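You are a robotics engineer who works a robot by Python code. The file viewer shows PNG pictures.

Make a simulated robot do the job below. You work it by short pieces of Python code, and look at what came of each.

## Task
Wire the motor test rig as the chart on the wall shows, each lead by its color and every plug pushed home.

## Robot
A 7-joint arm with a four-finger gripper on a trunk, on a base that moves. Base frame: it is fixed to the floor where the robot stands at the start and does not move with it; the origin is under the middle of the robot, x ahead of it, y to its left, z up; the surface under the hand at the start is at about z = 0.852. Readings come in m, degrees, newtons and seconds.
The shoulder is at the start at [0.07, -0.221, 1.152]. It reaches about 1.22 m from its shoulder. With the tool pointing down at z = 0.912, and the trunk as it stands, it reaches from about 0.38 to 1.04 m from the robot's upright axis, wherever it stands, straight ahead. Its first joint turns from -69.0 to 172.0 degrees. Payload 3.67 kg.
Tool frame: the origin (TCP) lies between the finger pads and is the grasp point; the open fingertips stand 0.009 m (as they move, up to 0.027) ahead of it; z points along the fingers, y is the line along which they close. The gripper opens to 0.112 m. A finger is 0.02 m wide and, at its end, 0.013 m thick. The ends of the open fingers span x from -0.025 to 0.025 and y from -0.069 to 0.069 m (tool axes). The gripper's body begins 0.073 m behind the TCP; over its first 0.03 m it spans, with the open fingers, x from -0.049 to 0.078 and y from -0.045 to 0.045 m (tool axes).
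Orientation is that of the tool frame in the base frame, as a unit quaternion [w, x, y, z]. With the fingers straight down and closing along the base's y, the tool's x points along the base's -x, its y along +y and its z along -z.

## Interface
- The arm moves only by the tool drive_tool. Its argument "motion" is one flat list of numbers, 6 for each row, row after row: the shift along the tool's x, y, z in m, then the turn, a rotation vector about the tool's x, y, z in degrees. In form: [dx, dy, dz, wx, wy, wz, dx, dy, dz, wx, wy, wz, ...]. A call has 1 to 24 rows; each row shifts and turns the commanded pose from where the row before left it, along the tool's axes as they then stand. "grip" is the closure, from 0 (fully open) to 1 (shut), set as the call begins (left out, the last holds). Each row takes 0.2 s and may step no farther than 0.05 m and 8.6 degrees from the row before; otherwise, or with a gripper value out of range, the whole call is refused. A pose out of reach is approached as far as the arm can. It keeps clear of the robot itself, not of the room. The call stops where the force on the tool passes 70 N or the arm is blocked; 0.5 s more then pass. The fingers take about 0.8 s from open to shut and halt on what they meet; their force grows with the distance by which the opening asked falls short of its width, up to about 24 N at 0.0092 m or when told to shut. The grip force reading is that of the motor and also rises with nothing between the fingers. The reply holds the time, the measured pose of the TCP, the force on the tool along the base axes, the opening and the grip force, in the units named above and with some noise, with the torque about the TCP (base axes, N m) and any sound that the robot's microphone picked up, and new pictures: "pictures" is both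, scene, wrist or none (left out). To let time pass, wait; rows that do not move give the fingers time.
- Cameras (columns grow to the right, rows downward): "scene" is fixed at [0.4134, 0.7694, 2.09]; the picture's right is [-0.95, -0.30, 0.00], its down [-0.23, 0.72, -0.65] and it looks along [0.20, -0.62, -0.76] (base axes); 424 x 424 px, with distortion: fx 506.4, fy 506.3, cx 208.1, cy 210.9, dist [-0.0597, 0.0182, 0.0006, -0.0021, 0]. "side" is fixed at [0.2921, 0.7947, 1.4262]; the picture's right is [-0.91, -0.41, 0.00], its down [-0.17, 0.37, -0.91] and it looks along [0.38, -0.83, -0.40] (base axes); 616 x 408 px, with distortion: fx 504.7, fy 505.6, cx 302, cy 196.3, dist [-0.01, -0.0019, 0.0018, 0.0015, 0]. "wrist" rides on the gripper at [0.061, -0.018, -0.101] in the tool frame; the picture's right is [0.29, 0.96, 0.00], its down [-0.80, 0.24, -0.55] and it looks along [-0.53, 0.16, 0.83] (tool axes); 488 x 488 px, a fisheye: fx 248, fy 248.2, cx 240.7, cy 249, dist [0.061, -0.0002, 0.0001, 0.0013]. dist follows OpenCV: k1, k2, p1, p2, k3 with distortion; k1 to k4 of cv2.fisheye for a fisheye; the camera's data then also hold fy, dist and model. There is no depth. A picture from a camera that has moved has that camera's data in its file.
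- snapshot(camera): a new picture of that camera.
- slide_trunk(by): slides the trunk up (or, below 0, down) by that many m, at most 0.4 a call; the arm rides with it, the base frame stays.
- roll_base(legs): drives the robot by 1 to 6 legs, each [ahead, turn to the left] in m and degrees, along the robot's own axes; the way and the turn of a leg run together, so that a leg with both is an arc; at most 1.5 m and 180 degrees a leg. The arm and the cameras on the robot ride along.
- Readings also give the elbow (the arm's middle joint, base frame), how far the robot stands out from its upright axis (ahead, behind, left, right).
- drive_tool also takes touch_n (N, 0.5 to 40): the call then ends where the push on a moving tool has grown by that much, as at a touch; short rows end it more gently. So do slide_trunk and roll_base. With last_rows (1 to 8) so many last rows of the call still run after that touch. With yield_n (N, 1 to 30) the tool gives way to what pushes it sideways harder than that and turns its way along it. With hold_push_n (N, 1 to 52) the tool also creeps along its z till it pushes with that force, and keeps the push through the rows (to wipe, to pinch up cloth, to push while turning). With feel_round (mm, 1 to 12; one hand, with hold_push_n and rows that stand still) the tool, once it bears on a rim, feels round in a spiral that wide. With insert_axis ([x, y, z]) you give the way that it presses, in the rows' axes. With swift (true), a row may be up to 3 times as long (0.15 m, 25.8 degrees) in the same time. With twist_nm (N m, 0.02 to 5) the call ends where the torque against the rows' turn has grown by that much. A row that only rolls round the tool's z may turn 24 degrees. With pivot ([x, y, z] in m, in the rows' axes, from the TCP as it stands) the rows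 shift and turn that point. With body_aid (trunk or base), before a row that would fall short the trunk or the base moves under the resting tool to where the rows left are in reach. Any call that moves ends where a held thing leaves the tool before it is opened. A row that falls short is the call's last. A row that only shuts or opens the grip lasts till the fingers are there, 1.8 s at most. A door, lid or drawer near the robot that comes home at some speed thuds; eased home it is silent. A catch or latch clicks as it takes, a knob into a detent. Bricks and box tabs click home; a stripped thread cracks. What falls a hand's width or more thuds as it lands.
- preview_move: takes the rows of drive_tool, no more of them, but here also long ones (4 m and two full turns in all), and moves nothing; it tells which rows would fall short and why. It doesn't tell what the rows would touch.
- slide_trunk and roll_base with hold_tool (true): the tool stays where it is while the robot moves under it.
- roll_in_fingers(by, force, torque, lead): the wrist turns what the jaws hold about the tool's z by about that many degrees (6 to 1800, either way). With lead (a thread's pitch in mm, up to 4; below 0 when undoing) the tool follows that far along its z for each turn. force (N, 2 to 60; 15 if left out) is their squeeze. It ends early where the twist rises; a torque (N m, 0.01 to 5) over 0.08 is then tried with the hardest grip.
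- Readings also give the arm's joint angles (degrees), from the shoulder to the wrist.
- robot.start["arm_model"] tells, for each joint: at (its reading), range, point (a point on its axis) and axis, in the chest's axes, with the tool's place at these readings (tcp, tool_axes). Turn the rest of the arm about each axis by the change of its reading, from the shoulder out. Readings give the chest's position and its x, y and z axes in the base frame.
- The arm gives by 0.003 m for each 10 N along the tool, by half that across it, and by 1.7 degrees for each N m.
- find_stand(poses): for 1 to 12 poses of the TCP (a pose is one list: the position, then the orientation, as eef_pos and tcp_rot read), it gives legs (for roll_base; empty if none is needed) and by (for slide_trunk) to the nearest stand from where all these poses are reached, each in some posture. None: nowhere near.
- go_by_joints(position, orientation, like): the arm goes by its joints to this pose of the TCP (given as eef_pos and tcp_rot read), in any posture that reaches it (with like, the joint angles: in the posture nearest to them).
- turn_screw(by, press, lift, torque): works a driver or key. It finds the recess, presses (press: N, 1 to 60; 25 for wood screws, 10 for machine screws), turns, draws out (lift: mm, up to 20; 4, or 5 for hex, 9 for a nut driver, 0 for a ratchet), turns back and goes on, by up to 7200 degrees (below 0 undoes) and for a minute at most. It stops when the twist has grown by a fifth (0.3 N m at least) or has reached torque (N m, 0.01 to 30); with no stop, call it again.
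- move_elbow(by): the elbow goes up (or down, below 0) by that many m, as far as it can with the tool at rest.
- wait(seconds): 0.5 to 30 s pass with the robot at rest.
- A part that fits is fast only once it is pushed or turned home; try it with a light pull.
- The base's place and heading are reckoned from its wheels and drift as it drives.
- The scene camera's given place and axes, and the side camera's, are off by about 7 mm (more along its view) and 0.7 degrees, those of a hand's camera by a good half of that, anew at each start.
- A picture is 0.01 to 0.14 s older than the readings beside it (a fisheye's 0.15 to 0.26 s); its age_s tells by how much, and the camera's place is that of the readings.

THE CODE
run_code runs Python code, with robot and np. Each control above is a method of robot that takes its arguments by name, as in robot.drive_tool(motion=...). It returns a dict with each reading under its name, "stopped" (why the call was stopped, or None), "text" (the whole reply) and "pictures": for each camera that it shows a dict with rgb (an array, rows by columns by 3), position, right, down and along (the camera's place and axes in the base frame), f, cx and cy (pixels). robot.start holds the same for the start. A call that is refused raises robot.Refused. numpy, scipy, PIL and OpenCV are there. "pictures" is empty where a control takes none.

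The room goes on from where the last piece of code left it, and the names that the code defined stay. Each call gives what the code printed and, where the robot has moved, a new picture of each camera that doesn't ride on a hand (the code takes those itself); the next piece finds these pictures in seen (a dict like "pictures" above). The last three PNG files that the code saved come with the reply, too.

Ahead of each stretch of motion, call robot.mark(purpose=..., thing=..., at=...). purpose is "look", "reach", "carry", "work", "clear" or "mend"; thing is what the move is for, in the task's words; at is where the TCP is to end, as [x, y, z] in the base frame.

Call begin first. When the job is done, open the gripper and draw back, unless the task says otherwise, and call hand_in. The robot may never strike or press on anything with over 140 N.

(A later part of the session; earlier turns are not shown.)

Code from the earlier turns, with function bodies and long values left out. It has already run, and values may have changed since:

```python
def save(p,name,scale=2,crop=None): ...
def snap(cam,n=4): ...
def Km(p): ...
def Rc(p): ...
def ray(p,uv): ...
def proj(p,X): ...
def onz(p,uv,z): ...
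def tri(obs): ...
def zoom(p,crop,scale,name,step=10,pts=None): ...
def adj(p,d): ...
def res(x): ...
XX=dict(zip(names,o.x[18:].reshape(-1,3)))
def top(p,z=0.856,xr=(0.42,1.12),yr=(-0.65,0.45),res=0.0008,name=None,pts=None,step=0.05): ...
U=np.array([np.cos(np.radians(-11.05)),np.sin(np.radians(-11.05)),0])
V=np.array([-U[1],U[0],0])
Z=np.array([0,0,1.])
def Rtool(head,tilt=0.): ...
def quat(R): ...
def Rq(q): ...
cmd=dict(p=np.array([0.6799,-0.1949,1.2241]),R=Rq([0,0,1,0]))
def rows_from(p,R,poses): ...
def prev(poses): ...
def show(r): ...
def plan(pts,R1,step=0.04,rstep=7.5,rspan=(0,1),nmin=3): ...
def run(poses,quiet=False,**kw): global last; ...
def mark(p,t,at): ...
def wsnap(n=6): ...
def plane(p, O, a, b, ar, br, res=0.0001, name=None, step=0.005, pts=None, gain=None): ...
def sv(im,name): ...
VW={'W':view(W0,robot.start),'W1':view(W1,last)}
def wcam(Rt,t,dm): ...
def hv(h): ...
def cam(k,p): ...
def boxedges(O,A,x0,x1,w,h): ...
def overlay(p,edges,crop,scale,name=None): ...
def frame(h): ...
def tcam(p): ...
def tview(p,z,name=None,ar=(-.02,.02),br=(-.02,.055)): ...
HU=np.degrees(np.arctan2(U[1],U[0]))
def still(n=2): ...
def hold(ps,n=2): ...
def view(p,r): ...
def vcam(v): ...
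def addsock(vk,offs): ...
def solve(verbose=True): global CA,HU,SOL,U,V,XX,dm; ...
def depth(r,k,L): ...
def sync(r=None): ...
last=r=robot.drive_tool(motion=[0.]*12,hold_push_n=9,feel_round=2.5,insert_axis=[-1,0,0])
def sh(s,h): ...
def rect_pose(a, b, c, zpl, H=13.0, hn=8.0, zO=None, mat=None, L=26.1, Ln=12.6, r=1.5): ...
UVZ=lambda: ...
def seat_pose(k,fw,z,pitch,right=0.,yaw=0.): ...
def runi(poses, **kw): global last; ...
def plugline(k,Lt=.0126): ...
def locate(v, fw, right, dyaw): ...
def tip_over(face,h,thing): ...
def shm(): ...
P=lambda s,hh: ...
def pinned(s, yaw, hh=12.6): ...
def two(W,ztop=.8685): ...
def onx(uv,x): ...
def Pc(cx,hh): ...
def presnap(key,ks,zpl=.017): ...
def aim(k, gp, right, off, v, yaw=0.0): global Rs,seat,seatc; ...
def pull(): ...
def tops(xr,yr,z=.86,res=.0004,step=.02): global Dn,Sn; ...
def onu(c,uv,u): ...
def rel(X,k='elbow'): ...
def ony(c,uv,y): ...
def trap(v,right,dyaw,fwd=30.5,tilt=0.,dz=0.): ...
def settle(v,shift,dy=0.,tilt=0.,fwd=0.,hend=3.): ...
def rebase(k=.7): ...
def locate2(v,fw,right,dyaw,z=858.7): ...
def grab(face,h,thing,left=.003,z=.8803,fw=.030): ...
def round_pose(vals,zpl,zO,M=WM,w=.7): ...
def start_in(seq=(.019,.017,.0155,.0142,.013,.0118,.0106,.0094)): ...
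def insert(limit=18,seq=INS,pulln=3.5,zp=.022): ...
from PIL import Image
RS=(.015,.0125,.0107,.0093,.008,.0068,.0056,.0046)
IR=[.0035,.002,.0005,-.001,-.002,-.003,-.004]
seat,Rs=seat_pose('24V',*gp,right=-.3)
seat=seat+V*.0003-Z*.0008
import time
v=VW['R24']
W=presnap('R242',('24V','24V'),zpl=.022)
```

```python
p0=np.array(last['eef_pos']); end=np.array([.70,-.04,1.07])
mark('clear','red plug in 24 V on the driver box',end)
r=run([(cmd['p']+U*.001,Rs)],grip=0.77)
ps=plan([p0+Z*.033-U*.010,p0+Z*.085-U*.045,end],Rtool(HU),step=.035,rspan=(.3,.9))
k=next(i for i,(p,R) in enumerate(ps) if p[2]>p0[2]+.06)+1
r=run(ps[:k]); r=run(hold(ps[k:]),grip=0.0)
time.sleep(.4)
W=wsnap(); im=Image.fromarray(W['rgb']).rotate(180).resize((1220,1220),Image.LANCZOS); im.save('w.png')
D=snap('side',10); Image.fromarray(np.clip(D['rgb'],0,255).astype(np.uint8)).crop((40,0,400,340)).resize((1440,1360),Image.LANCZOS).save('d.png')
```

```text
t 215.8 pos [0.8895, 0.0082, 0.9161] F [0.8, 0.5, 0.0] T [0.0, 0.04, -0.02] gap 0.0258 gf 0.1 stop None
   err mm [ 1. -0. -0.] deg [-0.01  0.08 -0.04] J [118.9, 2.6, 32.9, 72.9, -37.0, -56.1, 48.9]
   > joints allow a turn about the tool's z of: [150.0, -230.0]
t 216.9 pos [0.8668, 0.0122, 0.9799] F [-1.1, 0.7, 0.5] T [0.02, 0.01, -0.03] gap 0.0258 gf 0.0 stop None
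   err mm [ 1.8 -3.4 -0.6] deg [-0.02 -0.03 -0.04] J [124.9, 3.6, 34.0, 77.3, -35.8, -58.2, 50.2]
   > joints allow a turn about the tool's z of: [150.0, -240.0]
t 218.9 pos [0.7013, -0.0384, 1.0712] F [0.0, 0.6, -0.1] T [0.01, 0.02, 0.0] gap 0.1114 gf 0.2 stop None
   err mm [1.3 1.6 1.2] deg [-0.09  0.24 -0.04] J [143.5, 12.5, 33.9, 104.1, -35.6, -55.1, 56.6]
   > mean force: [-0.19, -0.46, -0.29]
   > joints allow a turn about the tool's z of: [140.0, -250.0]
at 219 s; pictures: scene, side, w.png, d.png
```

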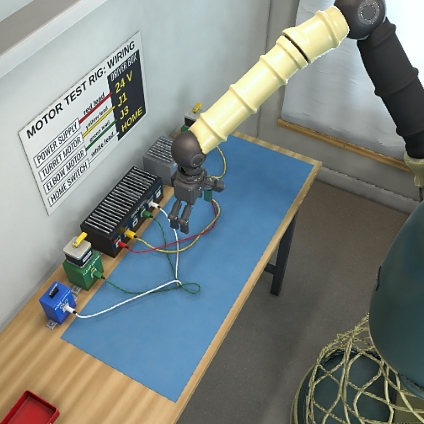

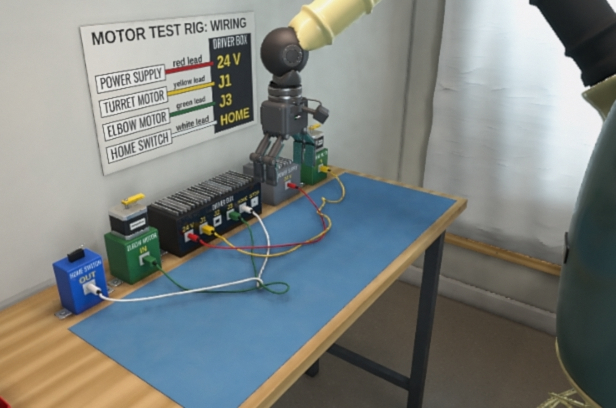

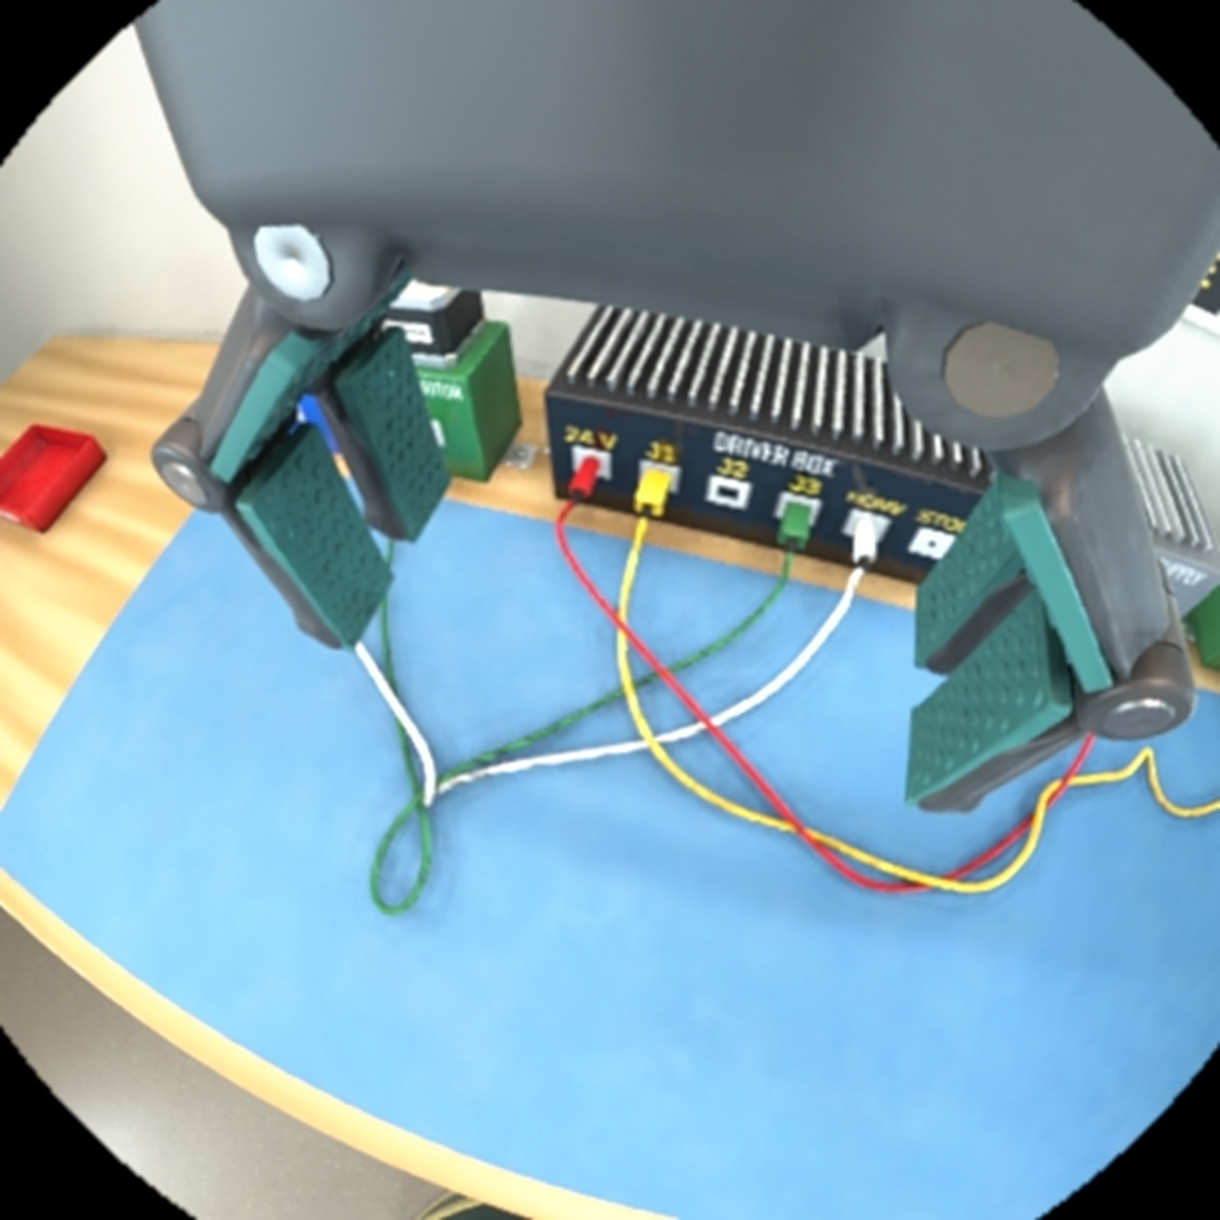

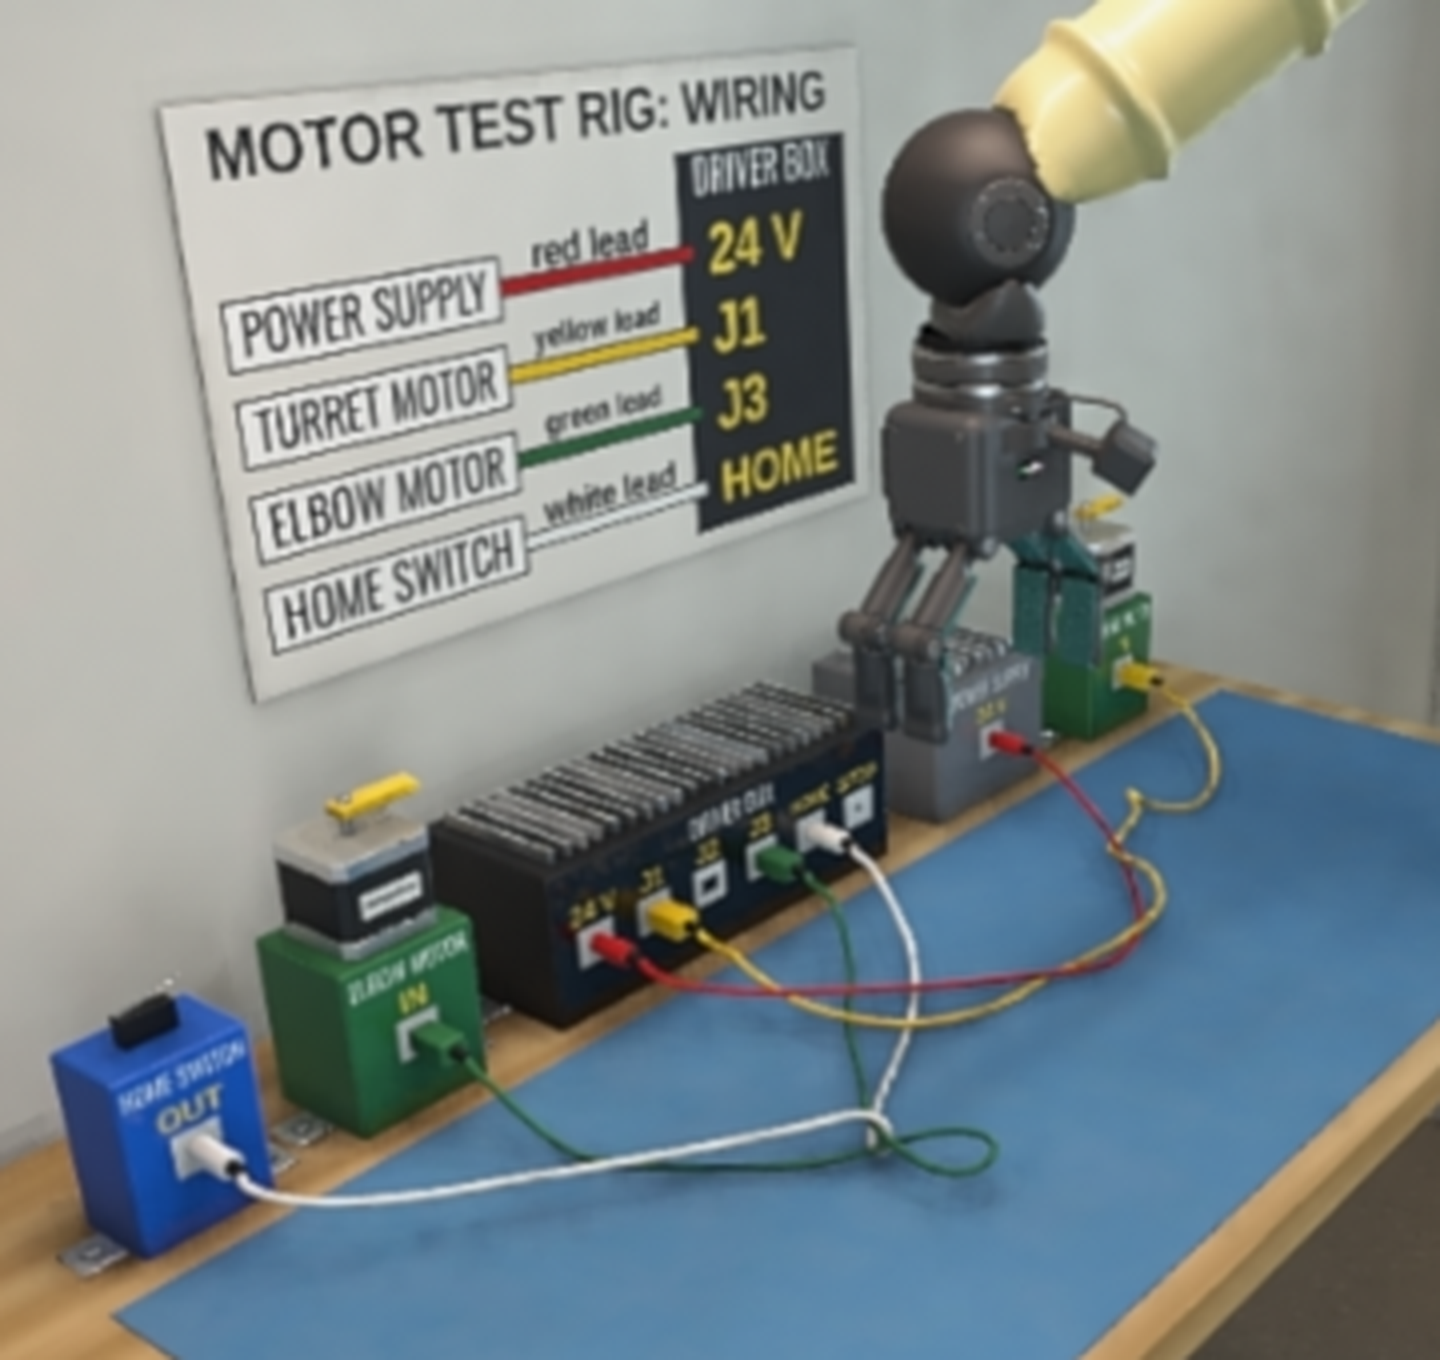

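```python
Dn=snap('side',16); Sn=snap('scene',16)
cw=vcam(view(wsnap(),last))
ks=['home_sw','elbow','24V','J1','J3','HOME','psu','turret']
rows=[]
for c in (cam('S',Sn),cam('D',Dn),cw):
    rows.append(np.hstack([plane(c,XX[k],-V,U,(-.022,.022),(-.06,.015),res=.0002,step=.01) for k in ks]))
sv(np.vstack(rows),'a.png')
s0=robot.start['pictures']['scene']['rgb']; d0=robot.start['pictures']['side']['rgb']
A=np.hstack([s0,np.clip(Sn['rgb'],0,255).astype(np.uint8)]); Image.fromarray(A).resize((1696,848),Image.LANCZOS).save('b.png')
```

```text
at 219 s; pictures: a.png, b.png
```

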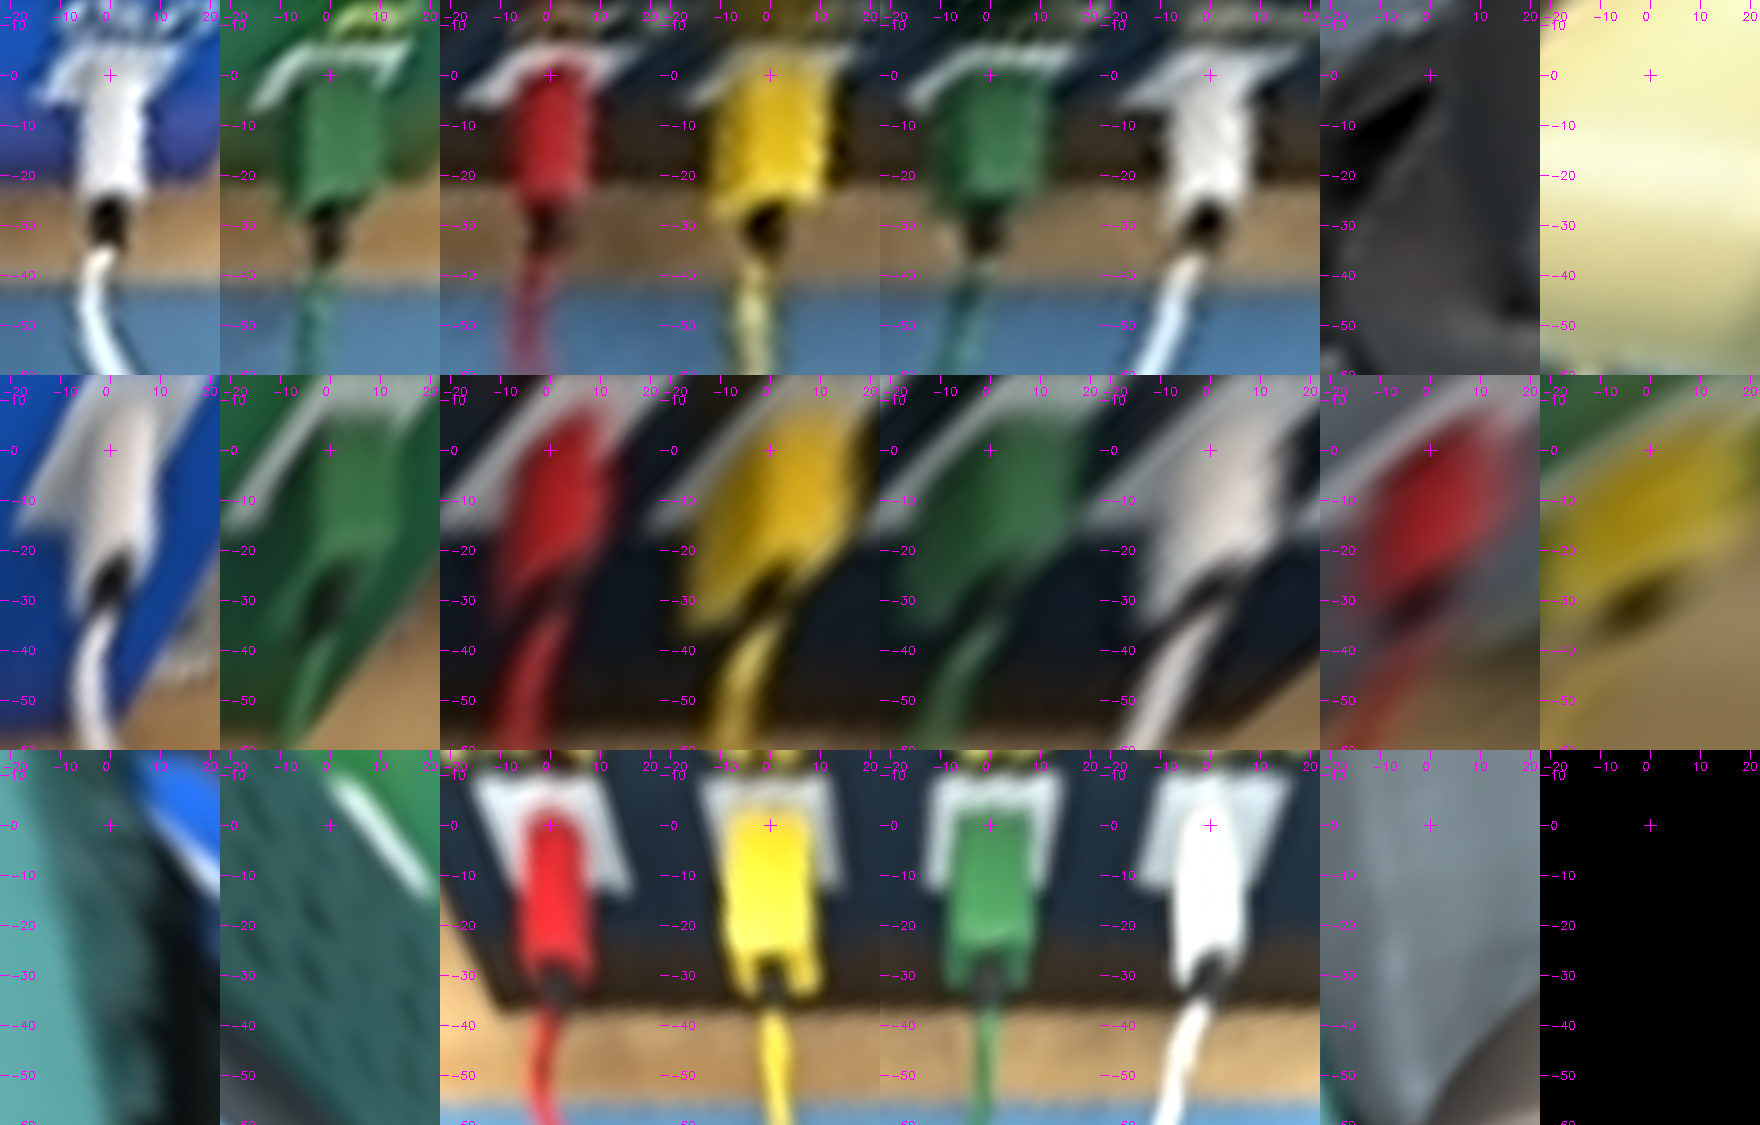

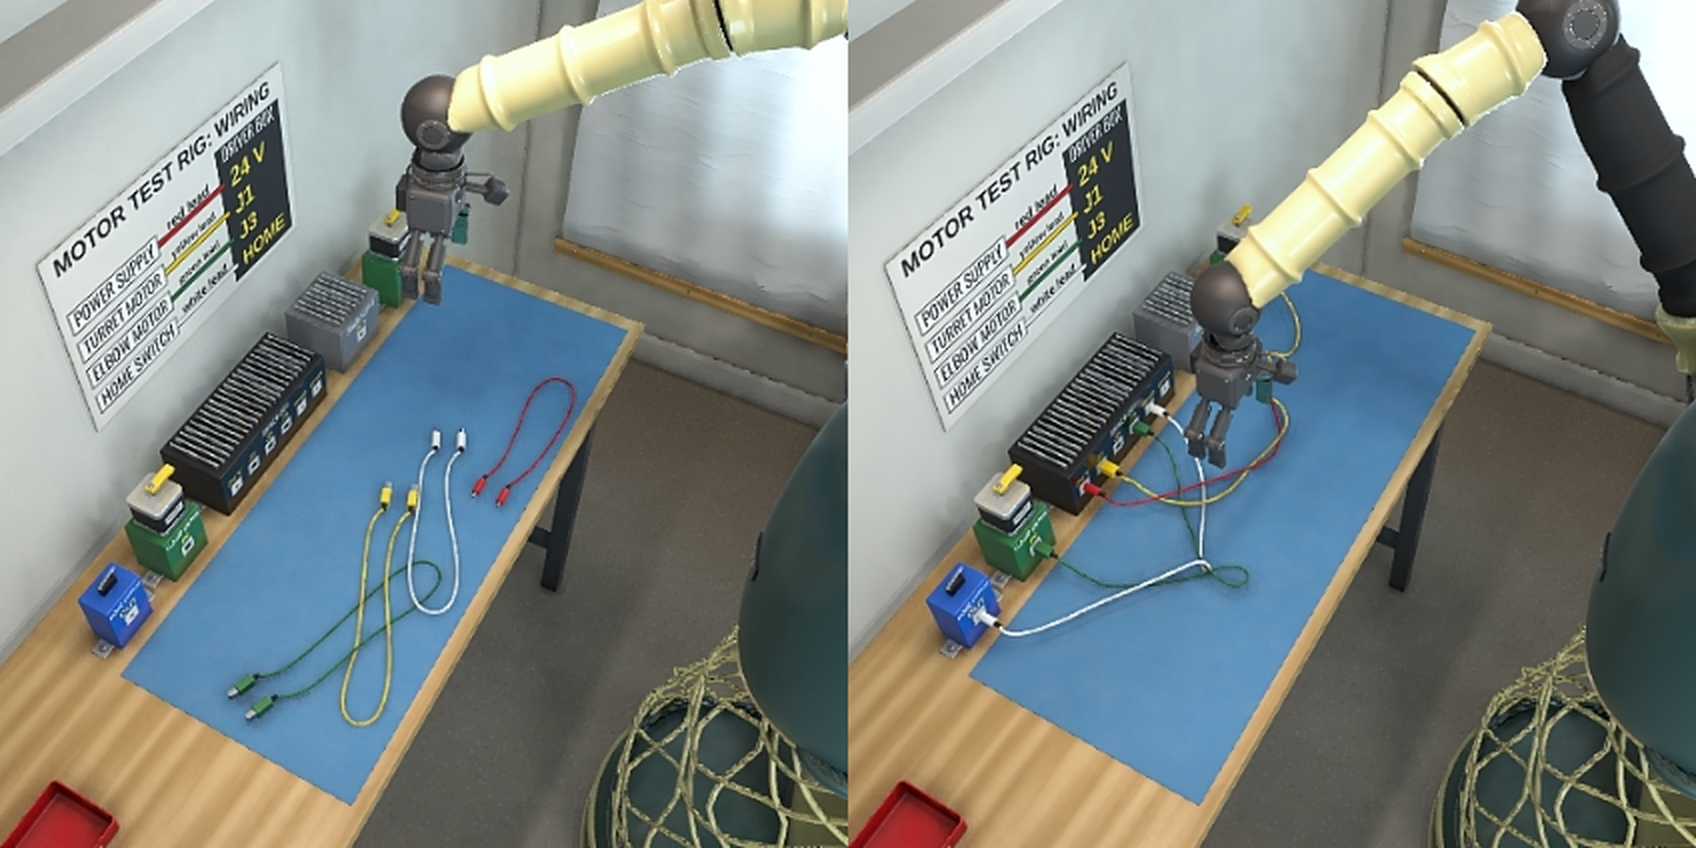

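Request:
hand_in()

```text
Handed in.
```

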